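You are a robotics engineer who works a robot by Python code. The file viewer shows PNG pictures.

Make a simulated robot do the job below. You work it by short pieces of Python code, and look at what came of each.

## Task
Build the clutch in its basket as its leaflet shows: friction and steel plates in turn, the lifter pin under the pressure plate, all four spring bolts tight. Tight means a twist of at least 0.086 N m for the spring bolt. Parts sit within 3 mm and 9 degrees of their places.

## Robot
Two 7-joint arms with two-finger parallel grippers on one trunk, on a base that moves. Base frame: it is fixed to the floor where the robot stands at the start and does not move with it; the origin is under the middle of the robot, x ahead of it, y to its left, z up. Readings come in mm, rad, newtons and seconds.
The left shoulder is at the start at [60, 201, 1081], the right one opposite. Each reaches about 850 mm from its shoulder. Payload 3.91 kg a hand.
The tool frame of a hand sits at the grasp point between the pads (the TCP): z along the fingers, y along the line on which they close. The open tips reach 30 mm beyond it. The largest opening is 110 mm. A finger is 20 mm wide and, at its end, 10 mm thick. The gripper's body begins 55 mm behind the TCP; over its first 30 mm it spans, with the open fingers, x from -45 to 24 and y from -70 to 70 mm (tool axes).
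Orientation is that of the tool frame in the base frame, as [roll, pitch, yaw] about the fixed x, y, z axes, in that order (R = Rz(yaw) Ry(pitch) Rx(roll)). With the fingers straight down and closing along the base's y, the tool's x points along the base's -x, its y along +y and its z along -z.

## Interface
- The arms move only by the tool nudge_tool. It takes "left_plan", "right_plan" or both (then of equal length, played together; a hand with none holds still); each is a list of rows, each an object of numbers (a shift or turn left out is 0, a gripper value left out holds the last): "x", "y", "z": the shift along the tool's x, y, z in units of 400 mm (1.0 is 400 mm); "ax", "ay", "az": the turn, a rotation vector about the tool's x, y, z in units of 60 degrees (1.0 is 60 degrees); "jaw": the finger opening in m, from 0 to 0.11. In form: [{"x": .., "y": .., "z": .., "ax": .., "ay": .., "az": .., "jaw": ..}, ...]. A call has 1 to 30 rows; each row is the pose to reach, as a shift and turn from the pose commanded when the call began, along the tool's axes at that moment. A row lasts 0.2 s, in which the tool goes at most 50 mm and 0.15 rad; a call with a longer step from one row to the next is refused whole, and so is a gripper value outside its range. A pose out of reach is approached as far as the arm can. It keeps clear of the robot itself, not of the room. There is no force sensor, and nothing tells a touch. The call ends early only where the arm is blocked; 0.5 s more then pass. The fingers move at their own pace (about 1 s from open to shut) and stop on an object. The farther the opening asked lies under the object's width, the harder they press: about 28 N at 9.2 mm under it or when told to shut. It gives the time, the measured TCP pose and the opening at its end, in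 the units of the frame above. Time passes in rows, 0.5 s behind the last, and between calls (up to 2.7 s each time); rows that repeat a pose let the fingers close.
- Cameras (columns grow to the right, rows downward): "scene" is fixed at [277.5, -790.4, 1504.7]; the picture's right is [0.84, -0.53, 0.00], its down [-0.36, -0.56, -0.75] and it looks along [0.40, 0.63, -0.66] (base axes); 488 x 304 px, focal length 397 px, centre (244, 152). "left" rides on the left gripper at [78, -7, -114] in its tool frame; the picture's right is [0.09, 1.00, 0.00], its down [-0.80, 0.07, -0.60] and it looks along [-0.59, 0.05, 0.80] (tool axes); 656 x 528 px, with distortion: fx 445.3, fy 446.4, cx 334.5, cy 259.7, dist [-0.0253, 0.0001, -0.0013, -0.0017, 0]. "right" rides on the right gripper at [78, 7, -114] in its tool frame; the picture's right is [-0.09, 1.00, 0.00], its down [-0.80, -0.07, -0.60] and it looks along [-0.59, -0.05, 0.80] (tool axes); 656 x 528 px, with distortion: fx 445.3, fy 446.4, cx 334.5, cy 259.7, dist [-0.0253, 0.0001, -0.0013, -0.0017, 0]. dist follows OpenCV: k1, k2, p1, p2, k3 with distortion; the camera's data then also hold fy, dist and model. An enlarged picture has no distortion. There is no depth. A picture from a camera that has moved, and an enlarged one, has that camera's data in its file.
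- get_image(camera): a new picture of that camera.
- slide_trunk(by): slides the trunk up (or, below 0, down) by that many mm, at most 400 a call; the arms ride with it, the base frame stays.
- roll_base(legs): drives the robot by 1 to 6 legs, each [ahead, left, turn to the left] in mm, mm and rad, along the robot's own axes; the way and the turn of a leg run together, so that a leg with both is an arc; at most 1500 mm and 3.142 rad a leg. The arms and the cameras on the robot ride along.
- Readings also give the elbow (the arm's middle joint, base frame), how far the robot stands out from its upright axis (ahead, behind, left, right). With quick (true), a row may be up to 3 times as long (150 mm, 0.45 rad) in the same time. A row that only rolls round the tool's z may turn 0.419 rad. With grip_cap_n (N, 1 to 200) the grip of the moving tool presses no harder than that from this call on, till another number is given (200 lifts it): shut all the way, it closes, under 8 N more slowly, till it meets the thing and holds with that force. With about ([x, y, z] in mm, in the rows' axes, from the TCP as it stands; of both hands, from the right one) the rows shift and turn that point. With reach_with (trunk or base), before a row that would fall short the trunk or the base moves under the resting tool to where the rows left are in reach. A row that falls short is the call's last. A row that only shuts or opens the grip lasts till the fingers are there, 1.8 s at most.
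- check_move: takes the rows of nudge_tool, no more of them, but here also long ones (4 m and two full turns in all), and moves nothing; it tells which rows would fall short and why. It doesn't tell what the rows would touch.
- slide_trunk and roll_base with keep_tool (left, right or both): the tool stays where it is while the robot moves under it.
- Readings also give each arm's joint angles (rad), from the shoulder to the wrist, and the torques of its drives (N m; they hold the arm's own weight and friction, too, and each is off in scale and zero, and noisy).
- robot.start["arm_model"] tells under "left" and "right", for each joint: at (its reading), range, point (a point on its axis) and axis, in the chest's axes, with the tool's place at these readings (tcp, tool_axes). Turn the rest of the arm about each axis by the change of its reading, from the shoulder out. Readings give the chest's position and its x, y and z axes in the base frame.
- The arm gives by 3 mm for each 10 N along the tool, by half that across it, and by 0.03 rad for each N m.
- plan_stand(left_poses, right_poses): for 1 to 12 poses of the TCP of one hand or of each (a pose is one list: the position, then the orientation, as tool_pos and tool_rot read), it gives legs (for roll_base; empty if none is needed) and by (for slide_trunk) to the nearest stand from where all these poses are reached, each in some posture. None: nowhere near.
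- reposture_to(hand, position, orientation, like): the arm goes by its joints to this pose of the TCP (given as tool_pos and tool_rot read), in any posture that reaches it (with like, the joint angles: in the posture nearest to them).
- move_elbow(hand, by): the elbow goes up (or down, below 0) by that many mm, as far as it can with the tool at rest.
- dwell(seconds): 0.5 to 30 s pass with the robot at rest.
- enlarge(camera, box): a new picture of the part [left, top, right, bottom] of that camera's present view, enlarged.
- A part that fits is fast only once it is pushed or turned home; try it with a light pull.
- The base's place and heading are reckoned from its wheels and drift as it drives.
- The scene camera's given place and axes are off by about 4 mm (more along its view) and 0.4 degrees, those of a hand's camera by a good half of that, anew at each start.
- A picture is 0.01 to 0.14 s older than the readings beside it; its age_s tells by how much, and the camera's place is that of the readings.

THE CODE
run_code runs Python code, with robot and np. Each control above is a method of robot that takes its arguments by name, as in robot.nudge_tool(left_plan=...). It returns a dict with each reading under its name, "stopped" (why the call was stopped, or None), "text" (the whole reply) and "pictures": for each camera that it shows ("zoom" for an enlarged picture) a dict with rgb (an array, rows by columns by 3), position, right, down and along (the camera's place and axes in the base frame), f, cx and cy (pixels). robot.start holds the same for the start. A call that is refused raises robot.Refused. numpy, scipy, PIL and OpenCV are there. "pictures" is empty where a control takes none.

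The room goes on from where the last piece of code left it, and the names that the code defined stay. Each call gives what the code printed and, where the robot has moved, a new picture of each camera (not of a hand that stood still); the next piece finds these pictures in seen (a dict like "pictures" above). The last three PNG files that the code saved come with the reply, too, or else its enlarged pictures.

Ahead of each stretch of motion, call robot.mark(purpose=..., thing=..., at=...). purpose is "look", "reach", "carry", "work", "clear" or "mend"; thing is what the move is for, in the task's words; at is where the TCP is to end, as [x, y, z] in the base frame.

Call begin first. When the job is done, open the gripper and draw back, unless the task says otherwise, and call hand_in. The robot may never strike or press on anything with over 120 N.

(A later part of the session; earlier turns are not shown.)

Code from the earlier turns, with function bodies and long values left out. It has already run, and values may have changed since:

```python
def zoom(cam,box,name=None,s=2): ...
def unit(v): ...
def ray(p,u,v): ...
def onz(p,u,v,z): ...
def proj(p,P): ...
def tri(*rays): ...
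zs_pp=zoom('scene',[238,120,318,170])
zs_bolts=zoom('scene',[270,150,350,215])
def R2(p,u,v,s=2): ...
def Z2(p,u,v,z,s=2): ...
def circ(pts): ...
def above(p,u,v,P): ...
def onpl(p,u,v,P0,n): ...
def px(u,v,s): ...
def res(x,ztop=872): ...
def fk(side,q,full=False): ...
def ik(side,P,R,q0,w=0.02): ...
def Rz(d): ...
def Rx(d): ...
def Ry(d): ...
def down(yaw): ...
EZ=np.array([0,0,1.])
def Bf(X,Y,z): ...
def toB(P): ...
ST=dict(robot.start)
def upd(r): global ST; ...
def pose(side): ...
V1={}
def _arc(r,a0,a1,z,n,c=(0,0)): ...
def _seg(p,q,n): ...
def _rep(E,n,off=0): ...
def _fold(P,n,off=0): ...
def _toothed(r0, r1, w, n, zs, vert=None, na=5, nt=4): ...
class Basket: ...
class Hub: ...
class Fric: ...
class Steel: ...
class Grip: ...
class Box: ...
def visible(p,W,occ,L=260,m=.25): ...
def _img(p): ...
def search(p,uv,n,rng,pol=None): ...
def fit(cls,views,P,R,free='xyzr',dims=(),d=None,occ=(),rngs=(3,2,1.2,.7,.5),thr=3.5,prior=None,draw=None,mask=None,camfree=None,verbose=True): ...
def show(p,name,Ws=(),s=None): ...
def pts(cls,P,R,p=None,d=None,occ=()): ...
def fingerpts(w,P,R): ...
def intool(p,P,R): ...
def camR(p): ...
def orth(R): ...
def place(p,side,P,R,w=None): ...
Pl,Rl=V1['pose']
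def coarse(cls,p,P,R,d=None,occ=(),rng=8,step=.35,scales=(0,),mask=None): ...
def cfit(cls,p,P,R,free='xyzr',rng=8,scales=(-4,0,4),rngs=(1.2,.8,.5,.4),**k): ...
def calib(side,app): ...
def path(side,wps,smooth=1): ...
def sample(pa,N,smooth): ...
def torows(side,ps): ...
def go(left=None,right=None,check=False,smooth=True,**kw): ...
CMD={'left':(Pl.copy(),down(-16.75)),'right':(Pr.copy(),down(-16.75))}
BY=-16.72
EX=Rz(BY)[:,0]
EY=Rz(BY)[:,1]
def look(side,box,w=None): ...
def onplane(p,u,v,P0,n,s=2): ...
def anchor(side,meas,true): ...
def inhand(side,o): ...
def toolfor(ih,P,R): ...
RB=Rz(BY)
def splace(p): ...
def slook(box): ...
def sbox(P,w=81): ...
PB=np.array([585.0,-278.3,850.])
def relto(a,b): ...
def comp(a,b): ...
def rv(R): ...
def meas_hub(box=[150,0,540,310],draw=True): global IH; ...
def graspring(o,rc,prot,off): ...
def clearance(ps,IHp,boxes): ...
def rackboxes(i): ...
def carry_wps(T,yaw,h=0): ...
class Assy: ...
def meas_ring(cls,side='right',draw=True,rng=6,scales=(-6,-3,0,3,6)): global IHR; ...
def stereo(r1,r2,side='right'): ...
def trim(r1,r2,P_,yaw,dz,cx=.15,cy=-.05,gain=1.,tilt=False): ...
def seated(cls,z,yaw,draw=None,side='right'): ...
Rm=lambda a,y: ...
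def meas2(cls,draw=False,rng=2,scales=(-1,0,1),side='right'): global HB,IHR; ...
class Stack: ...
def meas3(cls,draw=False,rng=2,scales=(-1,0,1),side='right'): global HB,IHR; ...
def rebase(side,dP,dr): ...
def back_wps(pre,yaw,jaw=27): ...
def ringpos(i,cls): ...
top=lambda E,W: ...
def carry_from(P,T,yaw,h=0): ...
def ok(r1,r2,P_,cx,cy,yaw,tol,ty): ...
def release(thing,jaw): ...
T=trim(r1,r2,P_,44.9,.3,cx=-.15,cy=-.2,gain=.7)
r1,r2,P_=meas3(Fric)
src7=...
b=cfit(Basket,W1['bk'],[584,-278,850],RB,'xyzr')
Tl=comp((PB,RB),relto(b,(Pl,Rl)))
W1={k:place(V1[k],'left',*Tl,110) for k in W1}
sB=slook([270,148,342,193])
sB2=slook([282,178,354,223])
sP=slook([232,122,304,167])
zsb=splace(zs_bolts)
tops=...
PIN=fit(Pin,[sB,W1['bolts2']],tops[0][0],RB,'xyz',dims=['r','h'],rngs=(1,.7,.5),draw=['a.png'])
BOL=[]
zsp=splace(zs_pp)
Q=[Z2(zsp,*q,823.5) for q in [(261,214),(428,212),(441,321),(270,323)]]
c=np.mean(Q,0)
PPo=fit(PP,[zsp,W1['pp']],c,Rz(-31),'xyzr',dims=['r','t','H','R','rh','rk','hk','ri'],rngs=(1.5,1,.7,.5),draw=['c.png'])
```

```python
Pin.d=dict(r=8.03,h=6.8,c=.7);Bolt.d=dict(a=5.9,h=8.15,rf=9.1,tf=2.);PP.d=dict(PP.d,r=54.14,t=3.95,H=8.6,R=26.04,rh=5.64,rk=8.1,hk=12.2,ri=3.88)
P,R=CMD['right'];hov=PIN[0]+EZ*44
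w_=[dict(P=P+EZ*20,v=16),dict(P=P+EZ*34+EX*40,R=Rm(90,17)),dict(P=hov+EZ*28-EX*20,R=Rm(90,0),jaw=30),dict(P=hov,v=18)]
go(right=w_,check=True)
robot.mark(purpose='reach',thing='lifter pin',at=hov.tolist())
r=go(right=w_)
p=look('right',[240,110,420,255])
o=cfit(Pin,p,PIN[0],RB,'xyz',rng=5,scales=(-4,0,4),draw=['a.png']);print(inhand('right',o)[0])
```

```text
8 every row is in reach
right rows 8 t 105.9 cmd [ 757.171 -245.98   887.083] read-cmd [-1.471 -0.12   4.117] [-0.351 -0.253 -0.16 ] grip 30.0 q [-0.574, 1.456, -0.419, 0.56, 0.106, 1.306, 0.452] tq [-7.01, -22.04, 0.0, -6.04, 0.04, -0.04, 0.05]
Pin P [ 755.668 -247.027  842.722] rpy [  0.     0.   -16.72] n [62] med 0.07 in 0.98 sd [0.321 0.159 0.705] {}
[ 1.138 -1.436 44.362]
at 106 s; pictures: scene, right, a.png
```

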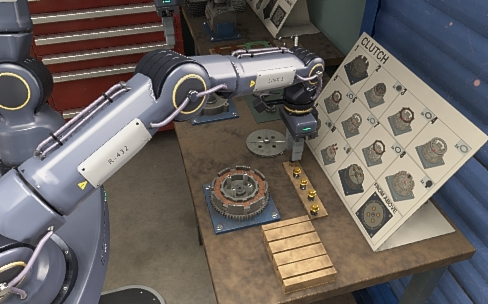

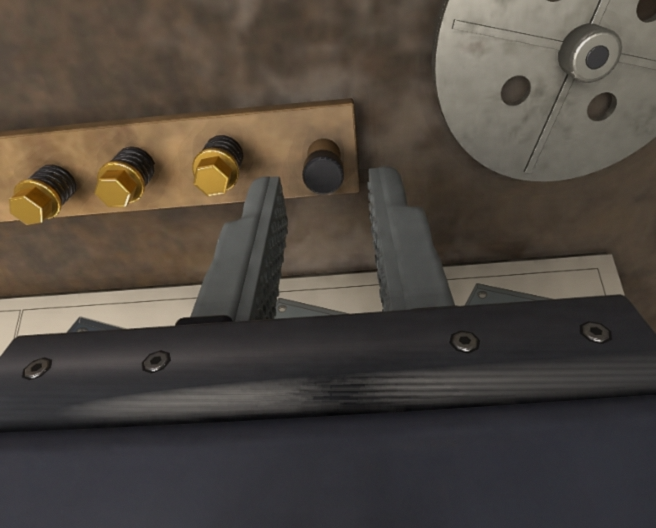

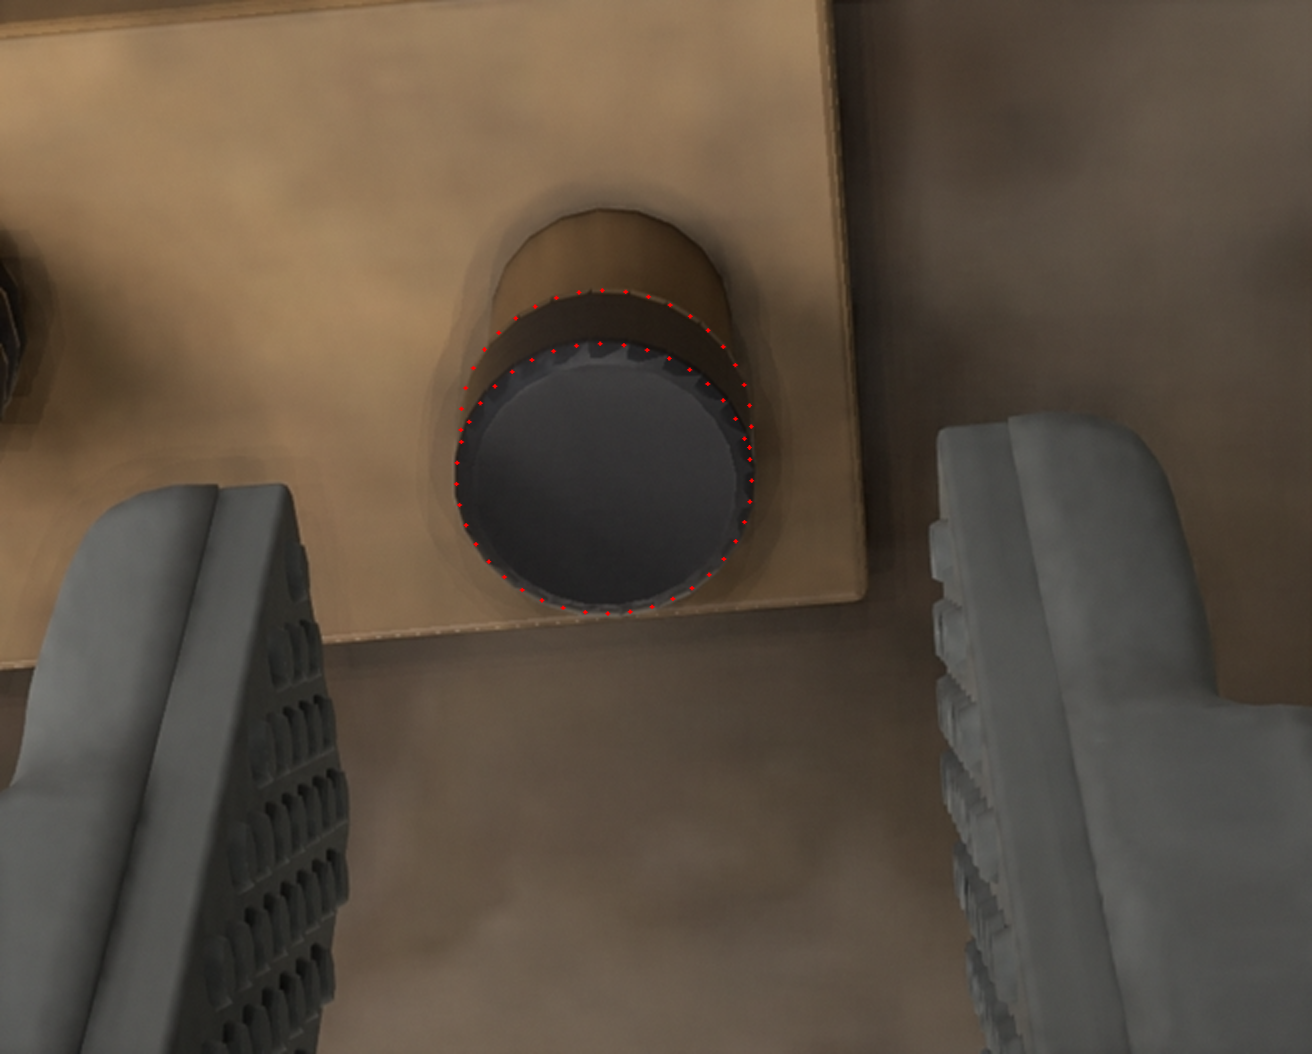

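```python
class Group:
    d=dict(items=[])
    @staticmethod
    def edges(d):
        out=[]
        for cls,P,R in d['items']:
            E=cls.edges(cls.d);out.append(np.c_[E[:,:3]@R.T+P,E[:,3:]@R.T])
        return np.vstack(out)
    @staticmethod
    def inside(d,P,m):
        a=np.zeros(P.shape[:-1],bool)
        for cls,Q,R in d['items']: a|=cls.inside(cls.d,(P-Q)@R,m)
        return a
def anchor_group(side,items,boxes,O,free='xyzr',rng=5,draw=None,init=None,occ=()):
    vs=[look(side,b) for b in boxes];d=dict(items=[(c,P-O,R) for c,P,R in items])
    P0=init if init is not None else coarse(Group,vs[0],O,np.eye(3),d=d,rng=rng,scales=(-4,-2,0,2,4),occ=occ)
    o=fit(Group,vs,P0,np.eye(3),free,d=d,rngs=(1.2,.8,.5,.4),draw=draw,occ=occ,prior=lambda P,R:rv(R)*np.array([.6,.6,0]))
    anchor(side,o,(O,np.eye(3)));return vs
items=[(Pin,PIN[0],PIN[1])]+[(Bolt,b_[0],b_[1]) for b_ in BOL]+[(PP,PPo[0],PPo[1])]
vs=anchor_group('right',items,[[170,100,370,260],[0,110,180,255],[420,0,656,190]],PIN[0],'xyzrt',draw=['a.png','b.png','c.png'])
print(inhand('right',PIN)[0],rv(CMD['right'][1]@down(BY).T))
```

```text
Group P [ 756.089 -247.215  841.858] rpy [ 0.266 -0.06   0.011] n [157, 193, 143] med 0.09 in 0.92 sd [0.026 0.035 0.049 0.04  0.082 0.017] {}
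anchor right [1.129 1.446 1.218] [-0.266  0.06  -0.011]
[ 0.68  -1.495 45.225] [-0.266  0.06  -0.011]
at 106 s; pictures: a.png, b.png, c.png
```

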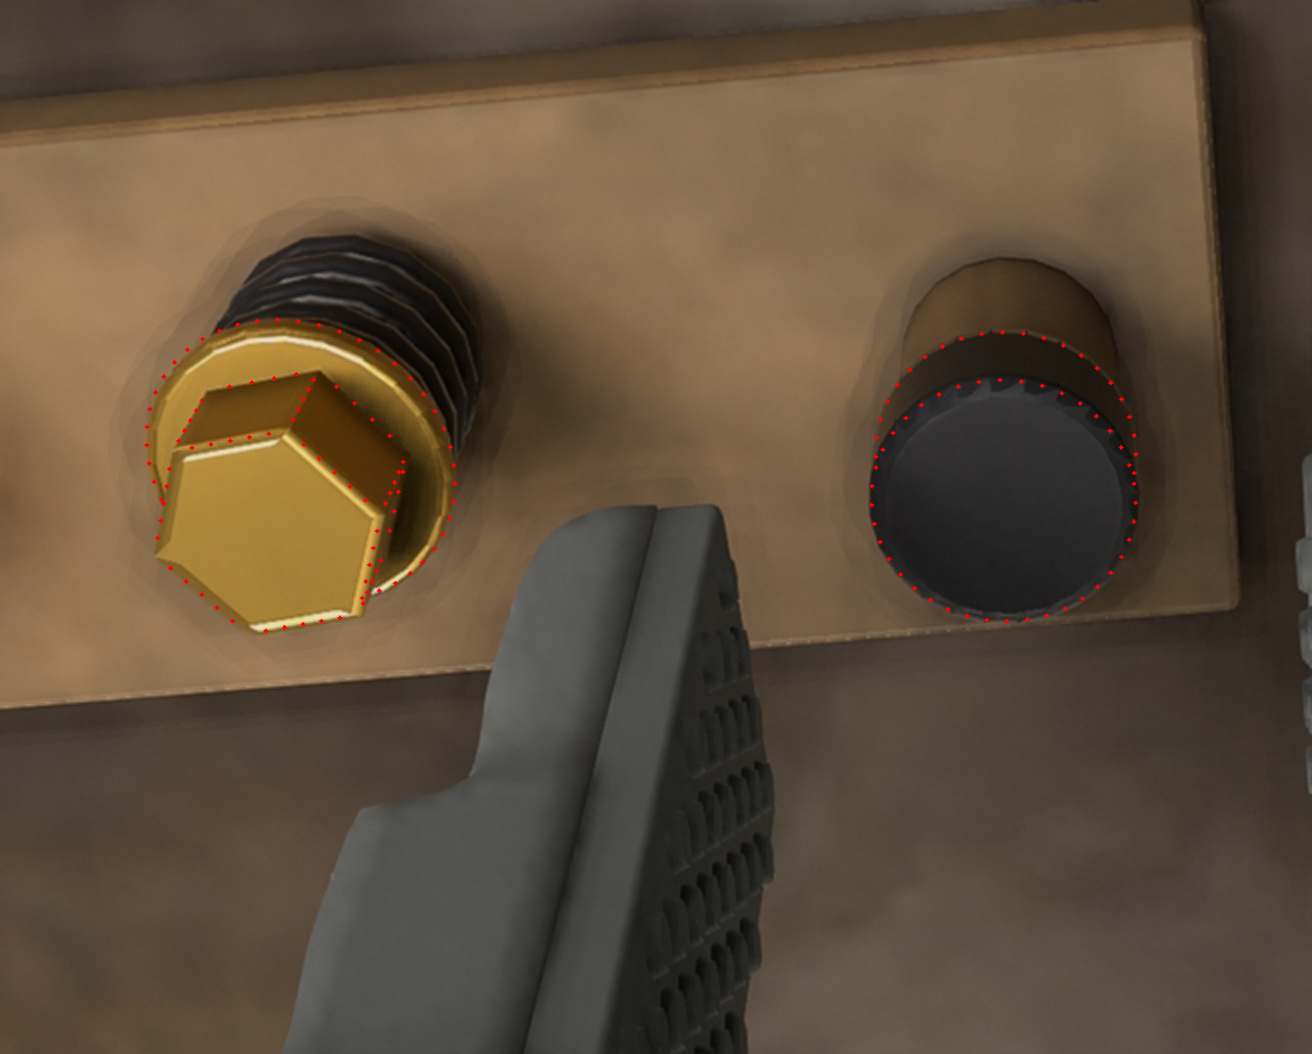

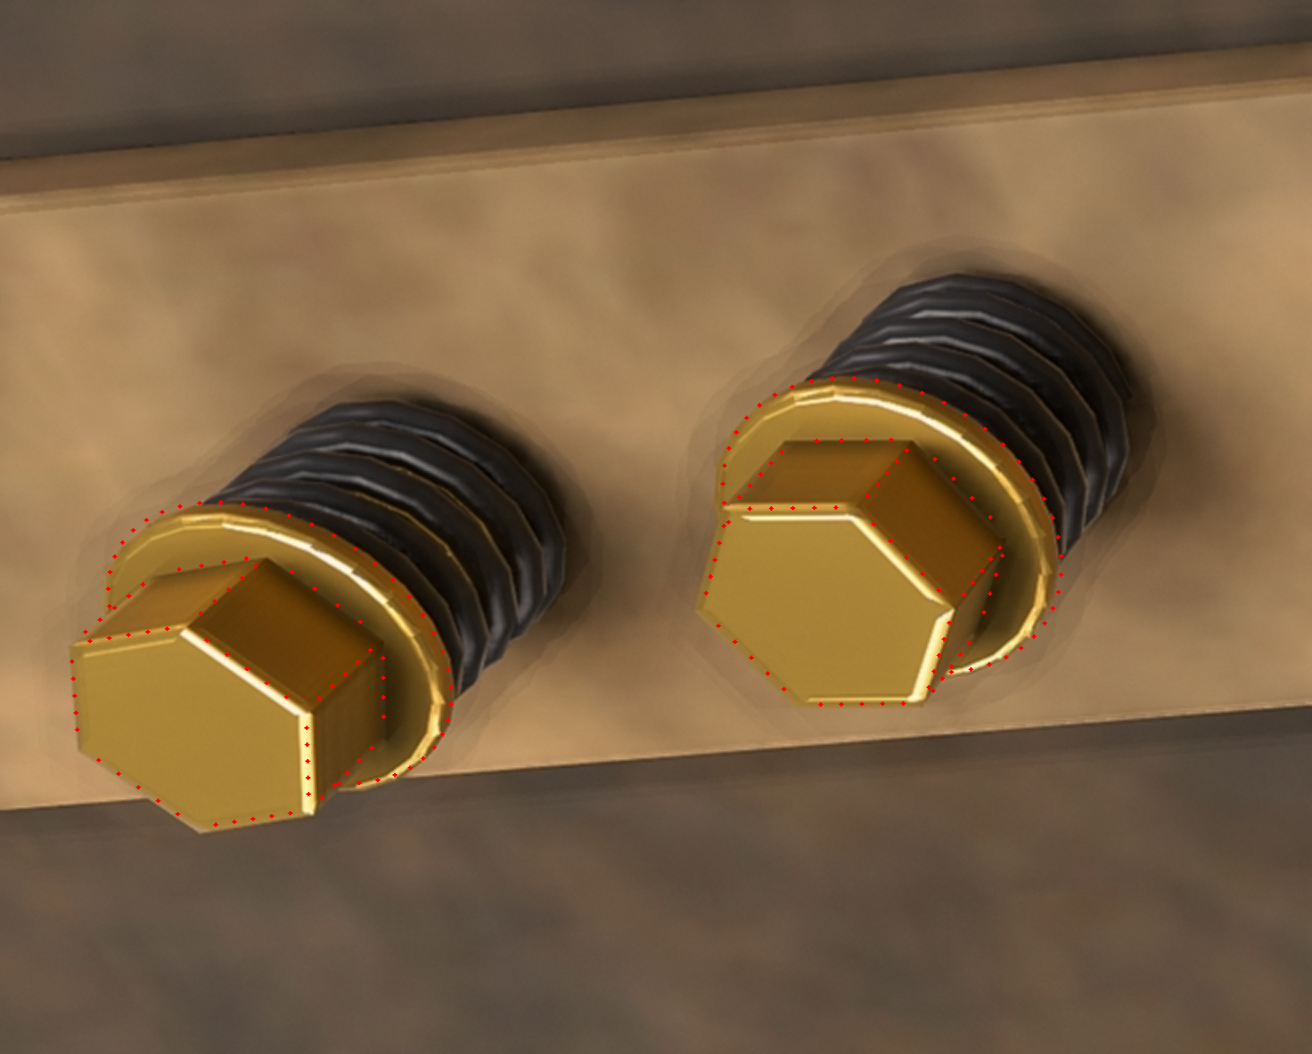

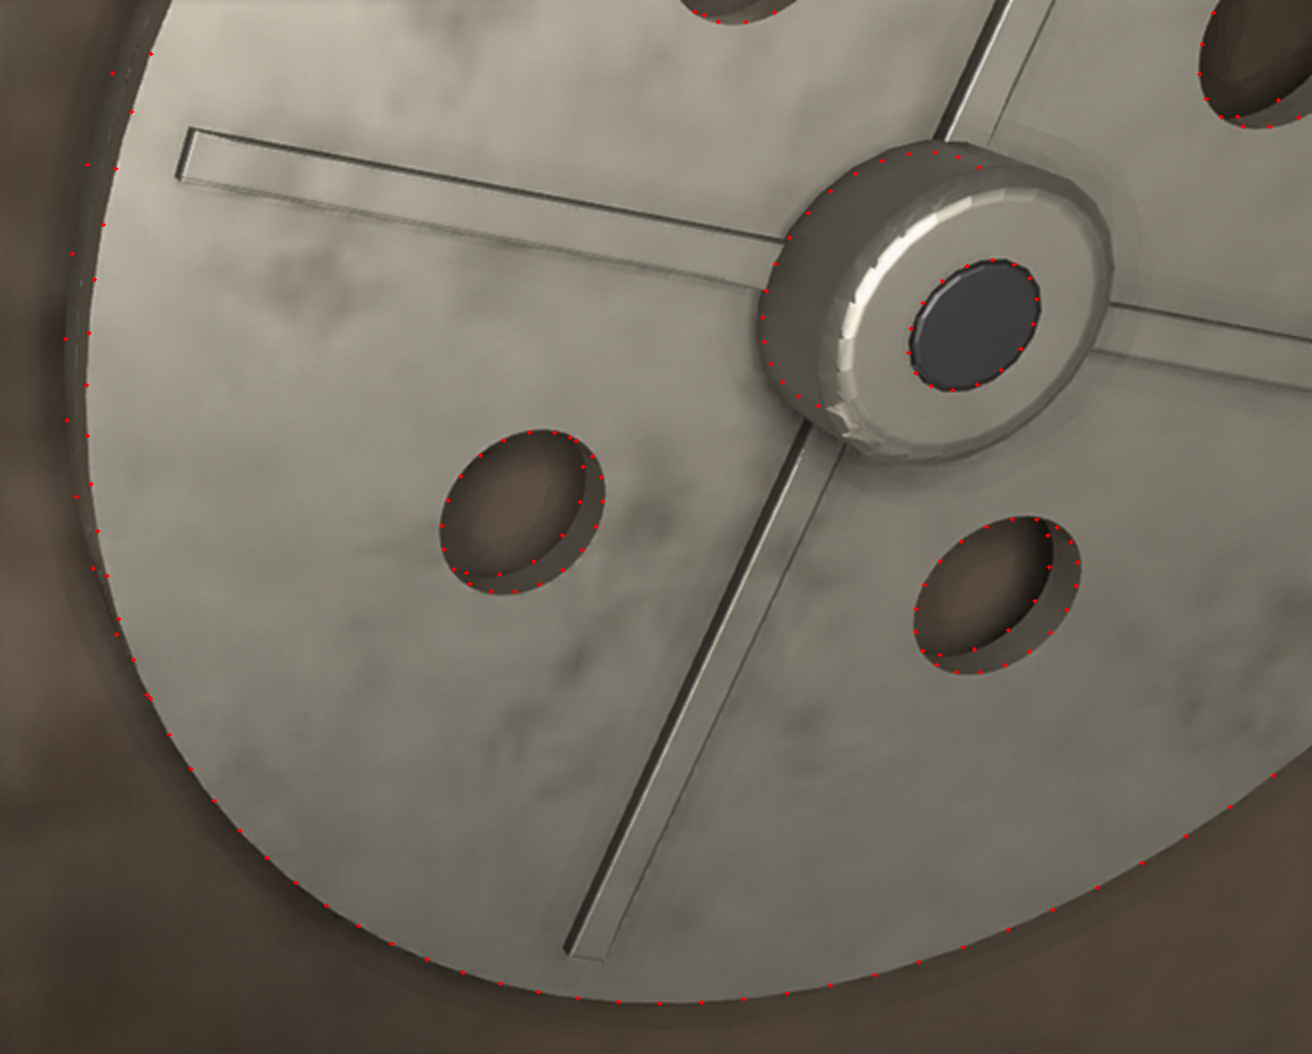

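```python
G=PIN[0]+EZ*26-EX*.8+EY*.4
robot.mark(purpose='reach',thing='lifter pin',at=G.tolist())
r=go(right=[dict(P=G+EZ*6,R=down(BY),v=8),dict(P=G,v=5),dict(n=1),dict(jaw=10,n=3)])
vs=anchor_group('right',items[1:],[[130,110,330,270],[0,120,180,265],[440,0,656,190]],PIN[0],'xyzrt',rng=2)
p=look('right',[250,130,410,260]);o=fit(Pin,[p],PIN[0],RB,'xy',rngs=(1,.6,.4),draw=['a.png']);IHP=inhand('right',o);print(IHP[0])
```

```text
right rows 8 t 108.5 cmd [ 756.52  -245.366  869.083] read-cmd [-2.02  -0.534  4.917] [ 0.081 -0.443 -0.101] grip 14.9 q [-0.567, 1.471, -0.414, 0.588, 0.108, 1.257, 0.447] tq [-6.64, -21.79, -0.14, -6.38, 0.08, -0.01, 0.04]
Group P [ 756.763 -246.301  842.538] rpy [0.004 0.154 0.006] n [97, 158, 120] med 0.09 in 0.90 sd [0.028 0.043 0.054 0.055 0.129 0.018] {}
anchor right [0.336 0.323 0.545] [-0.004 -0.154 -0.006]
Pin P [ 757.419 -245.335  843.083] rpy [  0.     0.   -16.72] n [41] med 0.05 in 0.98 sd [0.05 0.07] {}
[-0.553 -0.136 26.546]
at 109 s; pictures: scene, right, a.png
```

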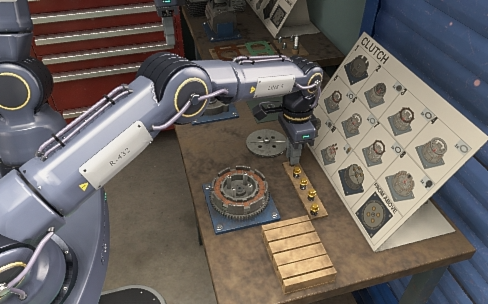

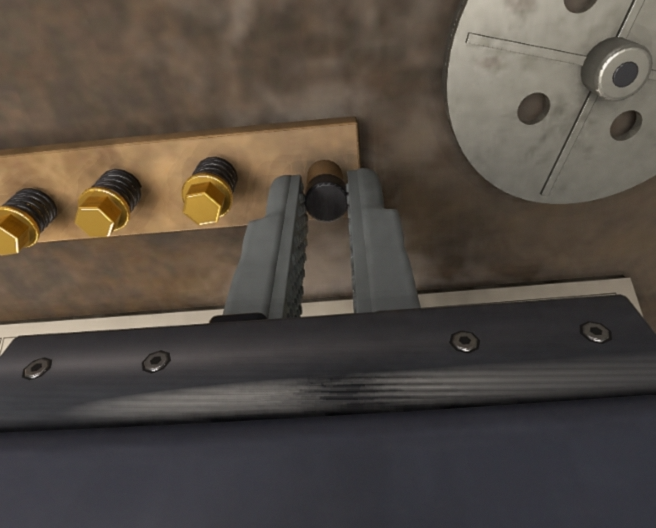

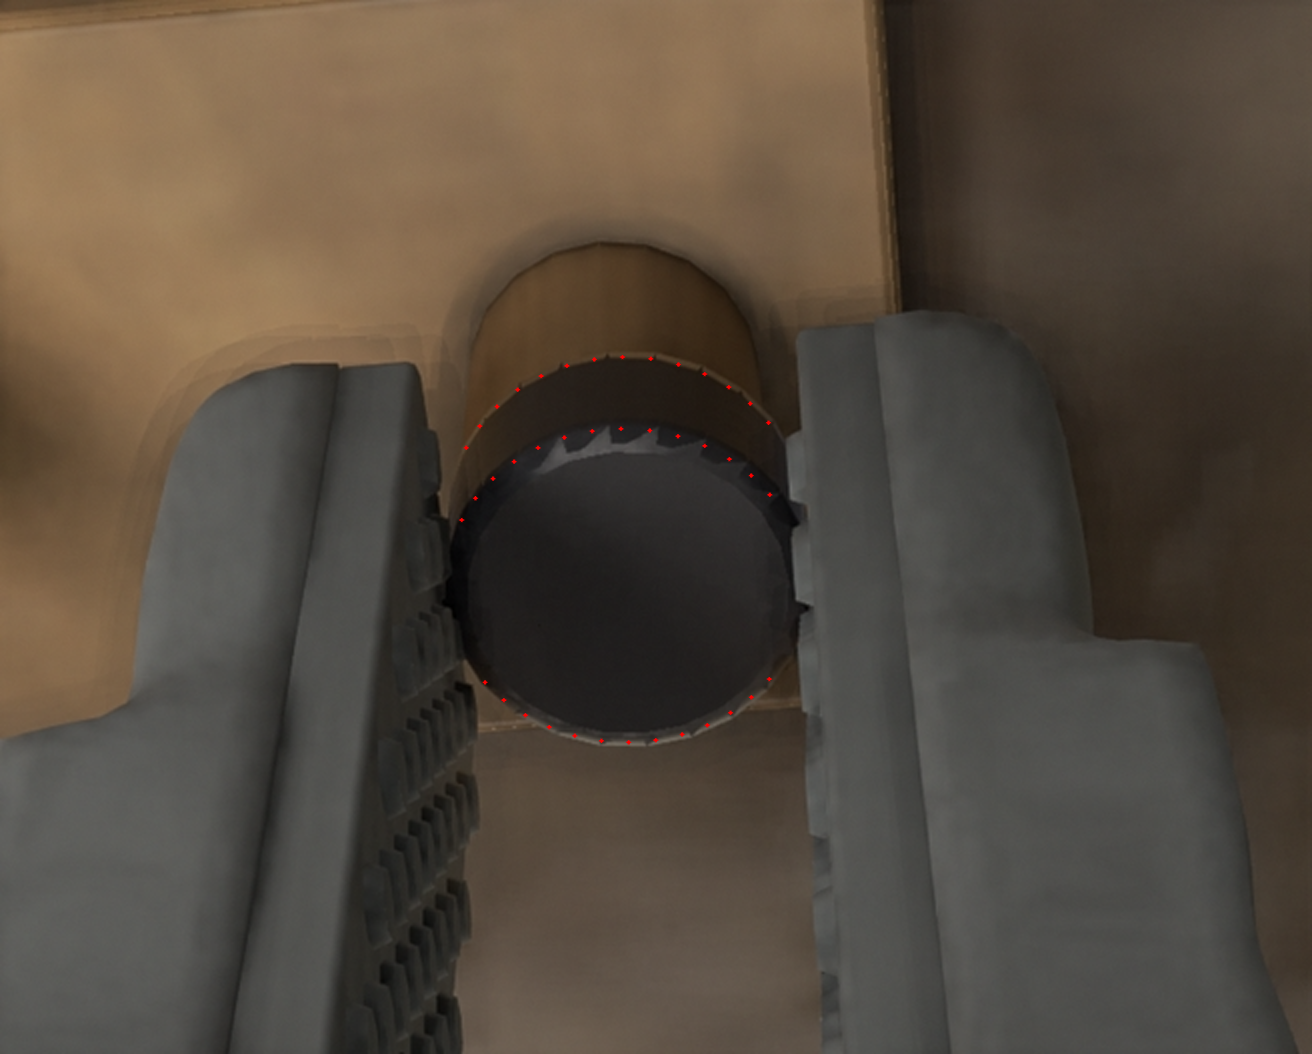

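```python
P,R=CMD['right']
TP=PB+EZ*47-down(BY)@IHP[0]
wr=[dict(P=P+EZ*16,v=8),dict(P=P+EZ*62-EX*20,v=36),dict(P=TP+EZ*22+EX*15,R=down(BY)),dict(P=TP,v=14)]
hovL=PPo[0]+EZ*58;Pl_=CMD['left'][0]
wl=[dict(n=2.5),dict(P=hovL+EZ*60+EY*25,R=down(-31.17),jaw=30),dict(P=hovL,v=24)]
r=go(left=wl,right=wr,check=True)
robot.mark(purpose='carry',thing='lifter pin (right hand); the left reaches for the pressure plate',at=TP.tolist())
r=go(left=wl,right=wr)
```

```text
13 every row is in reach
left rows 13 t 112.1 cmd [ 754.06  -140.855  880.729] read-cmd [-0.96  -1.945  3.071] [-0.048  0.096 -0.205] grip 30.4 q [-0.134, 0.963, -0.176, 1.274, -0.253, 0.939, -0.072] tq [-5.22, -12.59, 1.88, -4.52, 0.03, 0.13, -0.03]
right rows 13 t 112.1 cmd [ 584.509 -278.01   923.546] read-cmd [-4.009 -3.19   2.654] [ 0.081 -0.443 -0.101] grip 14.9 q [-0.813, 0.911, -0.476, 1.623, 0.082, 0.826, 0.415] tq [-4.67, -14.58, -0.25, -5.0, 0.06, 0.01, 0.03]
at 112 s; pictures: scene, right, left
```

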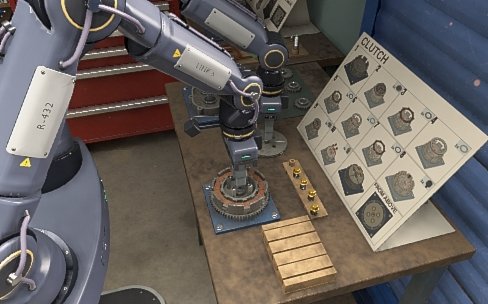

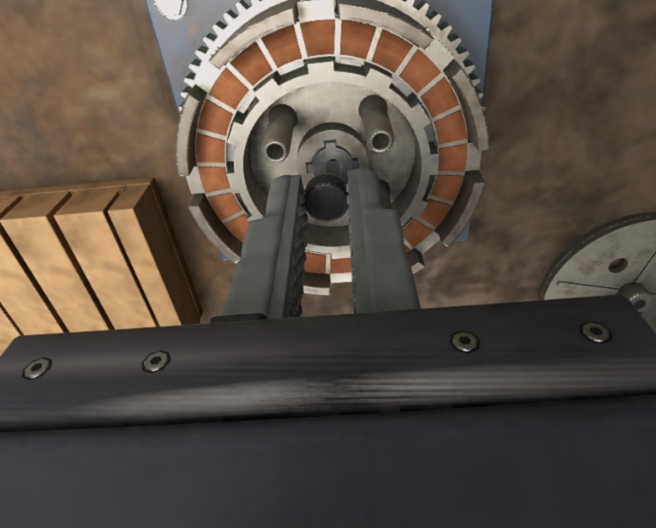

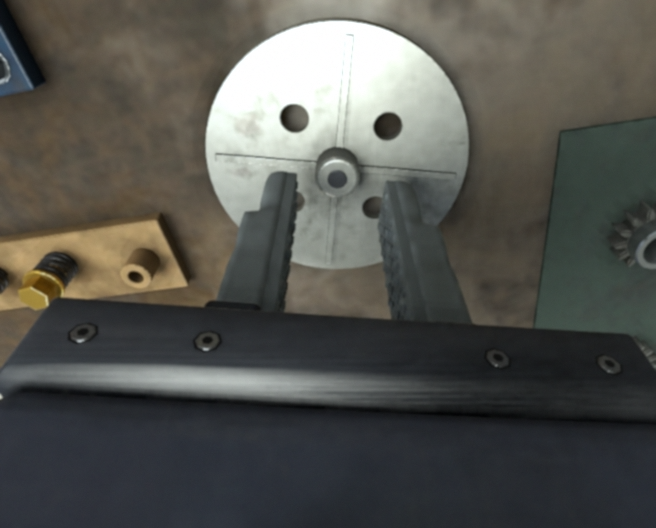

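```python
Assy.d['stack']=16.4
def anchor_assy(side,rng=6,scales=(-6,-3,0,3,6),occ=(),draw=None,box=[150,0,520,300]):
    p=look(side,box)
    b=cfit(Assy,p,PB,RB,'xyzrt',occ=list(occ),rng=rng,scales=scales,rngs=(1,.7,.5,.4),draw=[draw])
    anchor(side,b,(PB,RB))
def meas_pin(draw=False,rng=2,scales=(-1,0,1)):
    global IHP
    p=look('right',[250,130,410,260]);o=comp(CMD['right'],IHP);o=fit(Pin,[p],o[0],o[1],'xy',rngs=(.8,.5,.4),verbose=False);IHP=inhand('right',o)
    anchor_assy('right',rng,scales,occ=[(Pin,Pin.d,o[0],o[1])],draw='a.png' if draw else None)
    o=comp(CMD['right'],IHP);r_=relto((PB,RB),o);print('IHP',IHP[0],'pin top',r_[0],rv(r_[1]));return r_
r_=meas_pin(True,6,(-6,-3,0,3,6))
o=comp(CMD['right'],IHP)
ps=slook(sbox(o[0]-EZ*15,40));stem=np.vstack([_arc(3,0,6.28,z,16)[:,:3] for z in(-7,-17)])@o[1].T+o[0]
show(ps,'b.png',[pts(Pin,o[0],o[1],ps),stem])
```

```text
Assy P [ 586.699 -276.478  851.043] rpy [ -0.289   0.17  -16.807] n [450] med 0.08 in 0.86 sd [0.037 0.031 0.062 0.079 0.064 0.03 ] {}
anchor right [-2.008 -2.114 -1.059] [ 0.228 -0.247  0.086]
IHP [-0.552 -0.199 26.546] pin top [-1.237 -2.53  45.942] [ 0.248 -0.022  0.092]
at 112 s; pictures: a.png, b.png
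```

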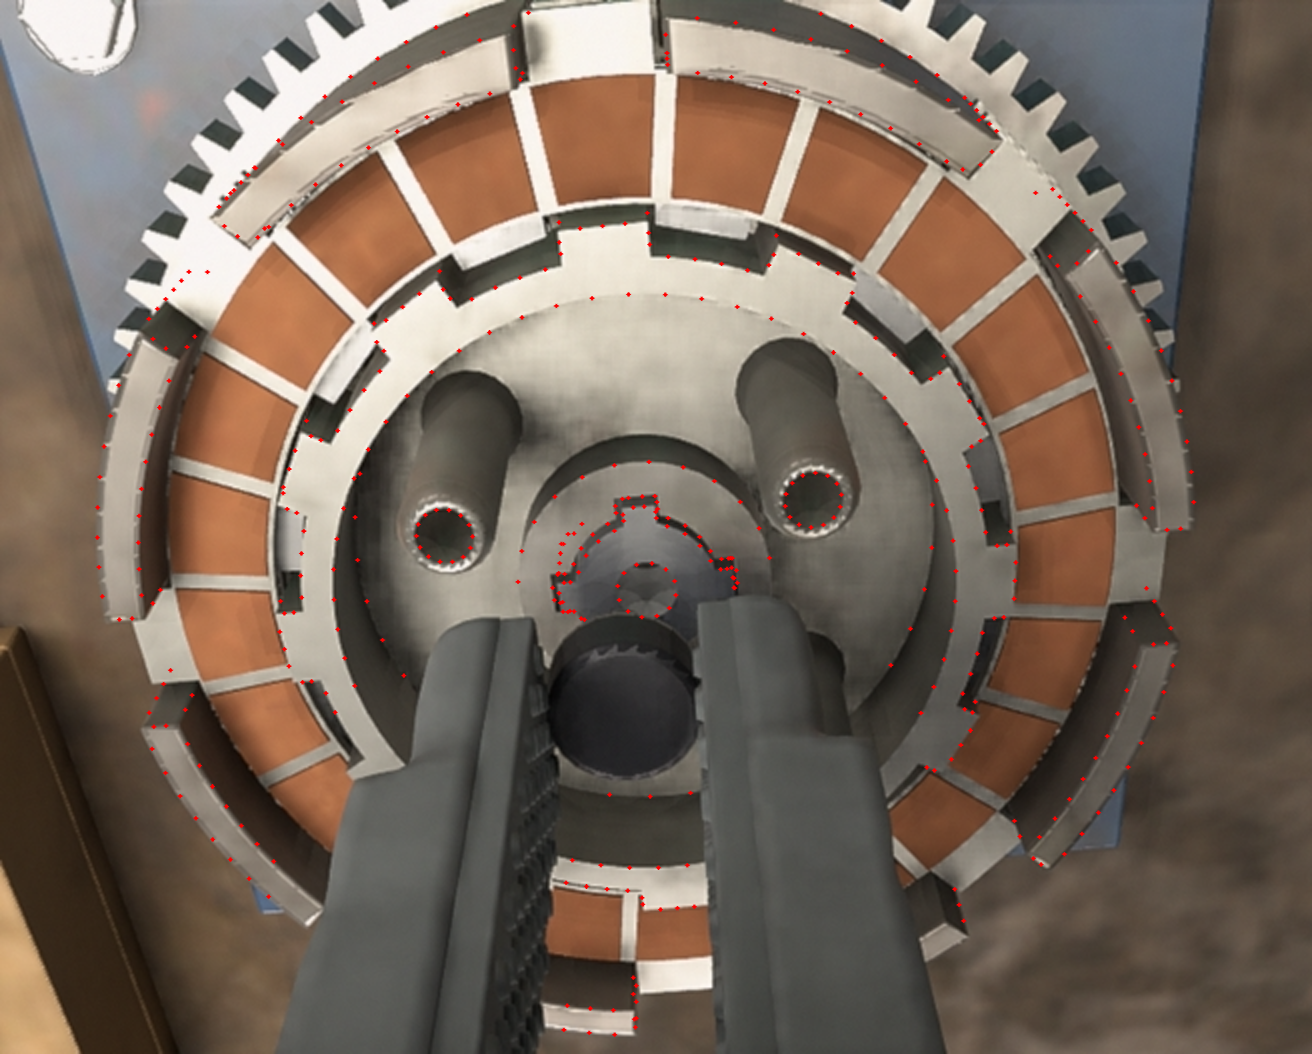

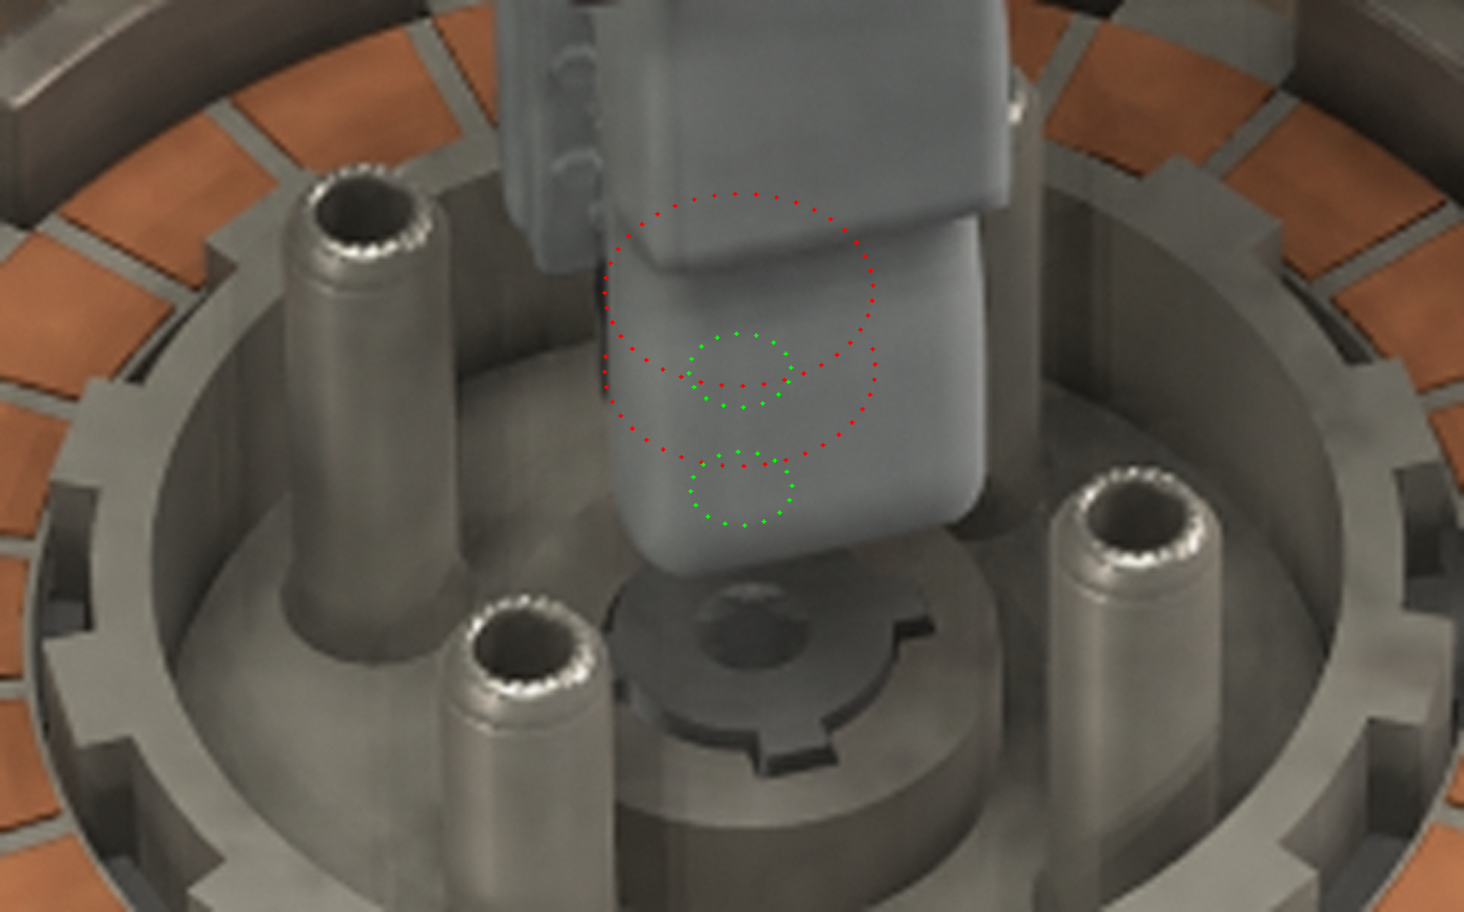

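```python
import inspect
r_=meas_pin(draw=True)
print(CMD['right'],ST['right_grip_width'])
p=zoom('right',[200,80,470,330],'b.png')
print(Pin.d, Assy.d)
print({k:v for k,v in ST.items() if k not in('text','pictures')})
```

```text
Assy P [ 584.998 -278.304  850.008] rpy [ -0.015  -0.003 -16.728] n [450] med 0.08 in 0.85 sd [0.038 0.031 0.062 0.078 0.066 0.03 ] {}
anchor right [ 0.001 -0.016 -0.009] [ 0.016 -0.001  0.008]
IHP [-0.536 -0.224 26.546] pin top [-1.249 -2.563 45.933] [ 0.263 -0.019  0.1  ]
(array([ 582.502, -280.14 ,  922.478]), array([[-0.958,  0.286,  0.004],
       [ 0.286,  0.958,  0.004],
       [-0.003,  0.005, -1.   ]])) 14.9
{'r': 8.03, 'h': 6.8, 'c': 0.7} {'hx': np.float64(-0.32483364741739645), 'hy': np.float64(-0.19108766081642373), 'hz': 1.4, 'hr': np.float64(0.5756623987043912), 'stack': 16.4}
{'stopped': None, 'time_s': 112.1, 'left_tool_pos': [753.1, -142.8, 883.8], 'left_tool_rot': [-3.14, -0.001, 2.594], 'left_grip_width': 30.4, 'left_joint angles': [-0.134, 0.963, -0.176, 1.274, -0.253, 0.939, -0.072], 'left_joint torques': [-5.22, -12.59, 1.88, -4.52, 0.03, 0.13, -0.03], 'left_elbow': [527.8, -27.1, 1273.4], 'right_tool_pos': [580.5, -281.2, 926.2], 'right_tool_rot': [3.138, 0.007, 2.848], 'right_grip_width': 14.9, 'right_joint angles': [-0.813, 0.911, -0.476, 1.623, 0.082, 0.826, 0.415], 'right_joint torques': [-4.67, -14.58, -0.25, -5.0, 0.06, 0.01, 0.03], 'right_elbow': [347.1, -308.5, 1342.4], "left joints allow a turn about the tool's z of": [3.316, -3.665], "right joints allow a turn about the tool's z of": [3.316, -4.189], 'trunk travel left (down, up)': [-525.0, 65.0], 'robot x, y, heading': [141.9, -155.9, -0.295], 'stands out': [634.0, 287.0, 292.0, 298.0], 'chest position': [141.8, -153.1, 1080.5], 'chest axes': [[0.9578, -0.2874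, -0.0025], [0.2874, 0.9578, -0.0006], [0.0025, -0.0002, 1.0]]}
at 112 s; pictures: a.png, b.png
```

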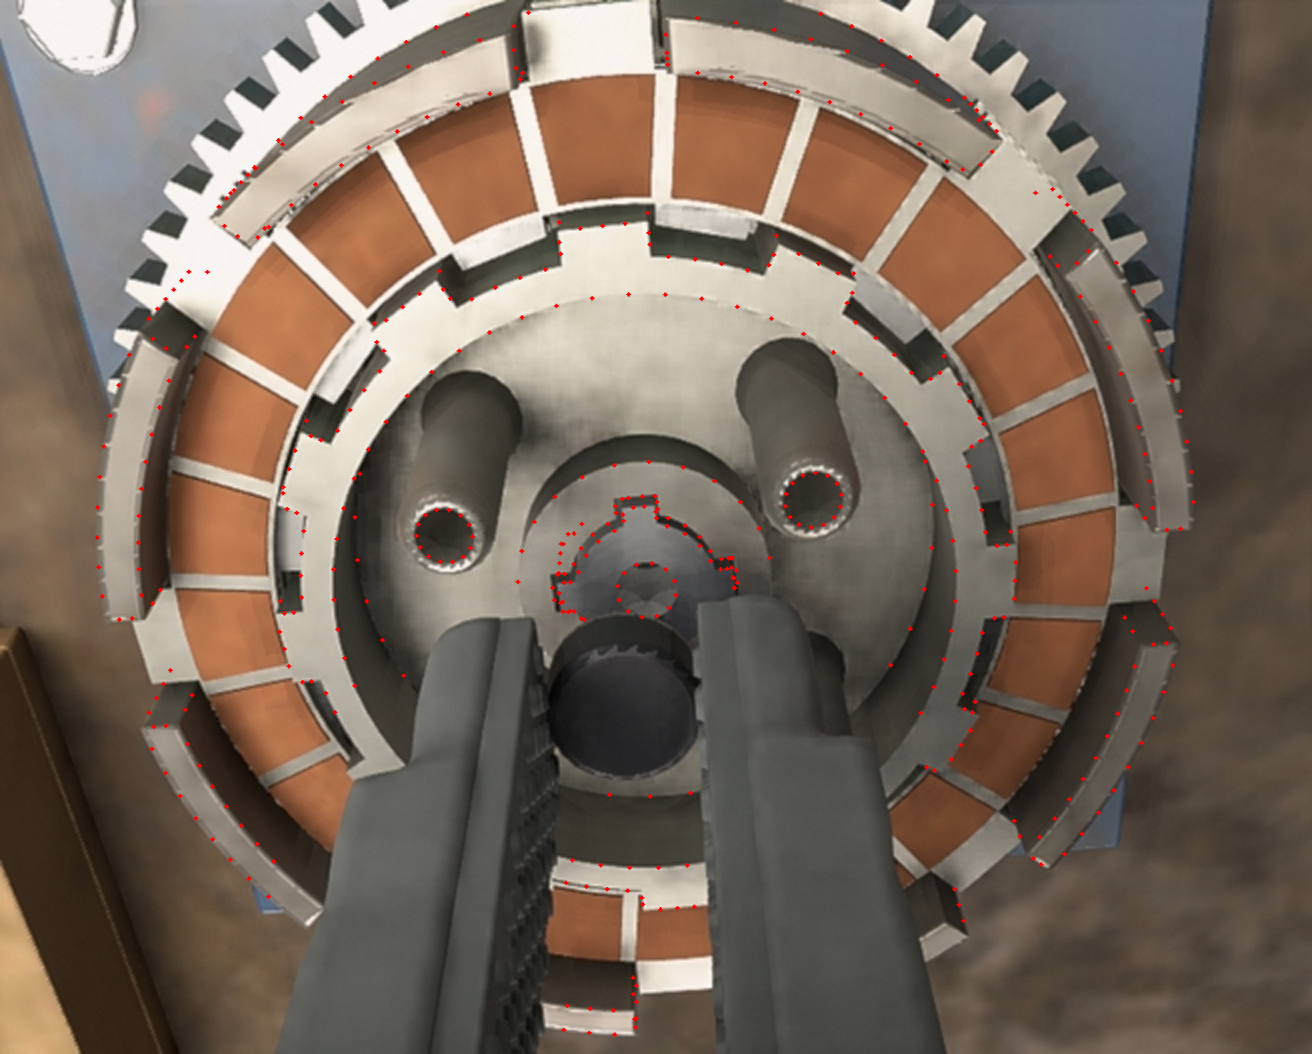

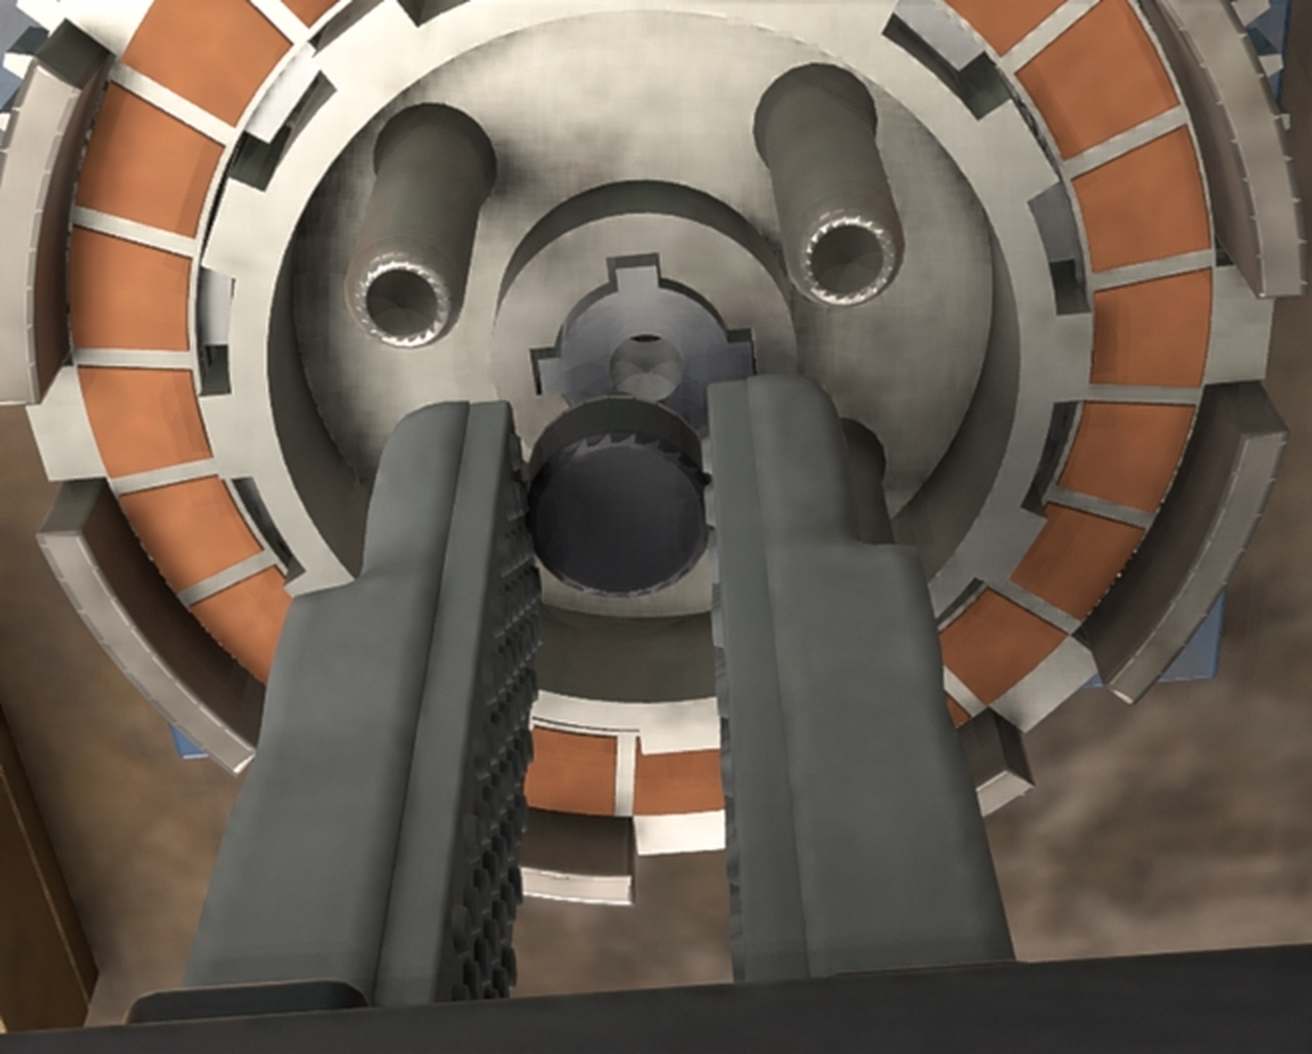

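```python
p=slook(sbox(PB+[0,0,35],w=81))
o=comp(CMD['right'],IHP)
show(p,'a.png',[np.array([o[0]+[0,0,-z] for z in (0,6.8,16.8,18.8,20.8)]+[PB+[0,0,14.2]])])
```

```text
at 112 s; pictures: a.png
```

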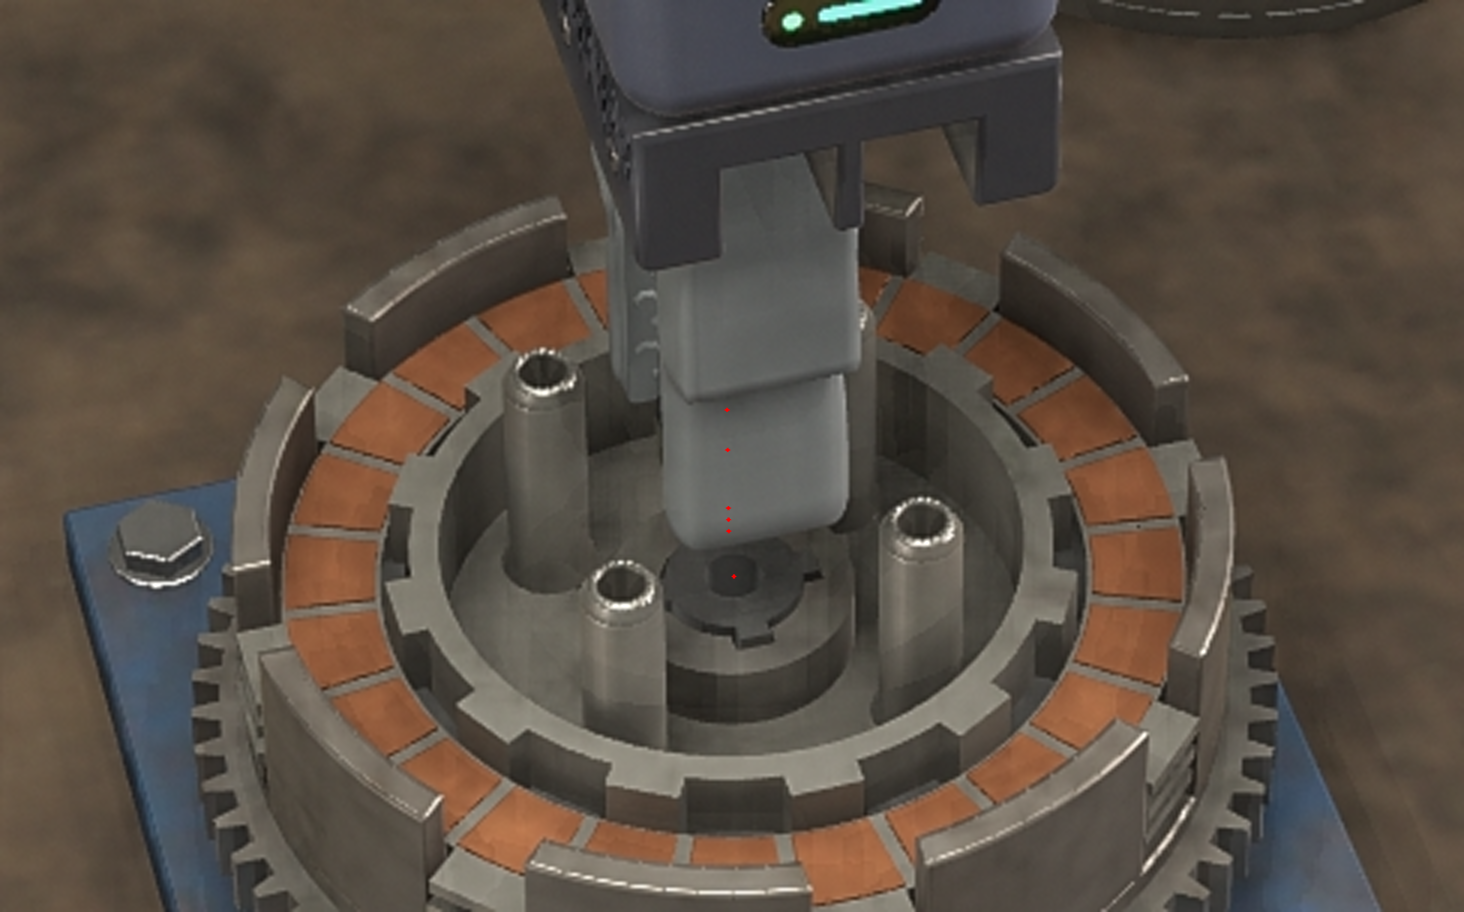

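```python
def pin_to(z,g=1.0,**kw):
    o=comp(CMD['right'],IHP); e=RB.T@(o[0]-PB)
    d=RB@np.array([-e[0]*g,-e[1]*g,z-e[2]])
    go(right=[dict(P=CMD['right'][0]+d,R=CMD['right'][1],**kw)])
    print(ST['right_joint torques'],ST['right_tool_pos'])
robot.mark(purpose='carry',thing='lifter pin',at=[585,-278,898])
pin_to(35.5,n=3)
r_=meas_pin(draw=True)
```

```text
right rows 4 t 113.2 cmd [ 584.436 -278.045  912.045] read-cmd [-1.236  0.345  4.255] [-0.161 -0.195 -0.196] grip 14.9 q [-0.805, 0.935, -0.469, 1.616, 0.087, 0.806, 0.415] tq [-4.46, -14.7, 0.0, -4.99, 0.09, -0.05, -0.01]
[-4.46, -14.7, 0.0, -4.99, 0.09, -0.05, -0.01] [583.2, -277.7, 916.3]
Assy P [ 584.418 -278.312  849.479] rpy [  0.003  -0.005 -16.715] n [411] med 0.08 in 0.87 sd [0.038 0.032 0.062 0.076 0.07  0.032] {}
anchor right [0.588 0.014 0.521] [-0.001  0.005 -0.005]
IHP [-0.588 -0.131 26.547] pin top [ 0.608  0.274 36.021] [ 0.261 -0.014  0.096]
at 113 s; pictures: scene, right, a.png
```

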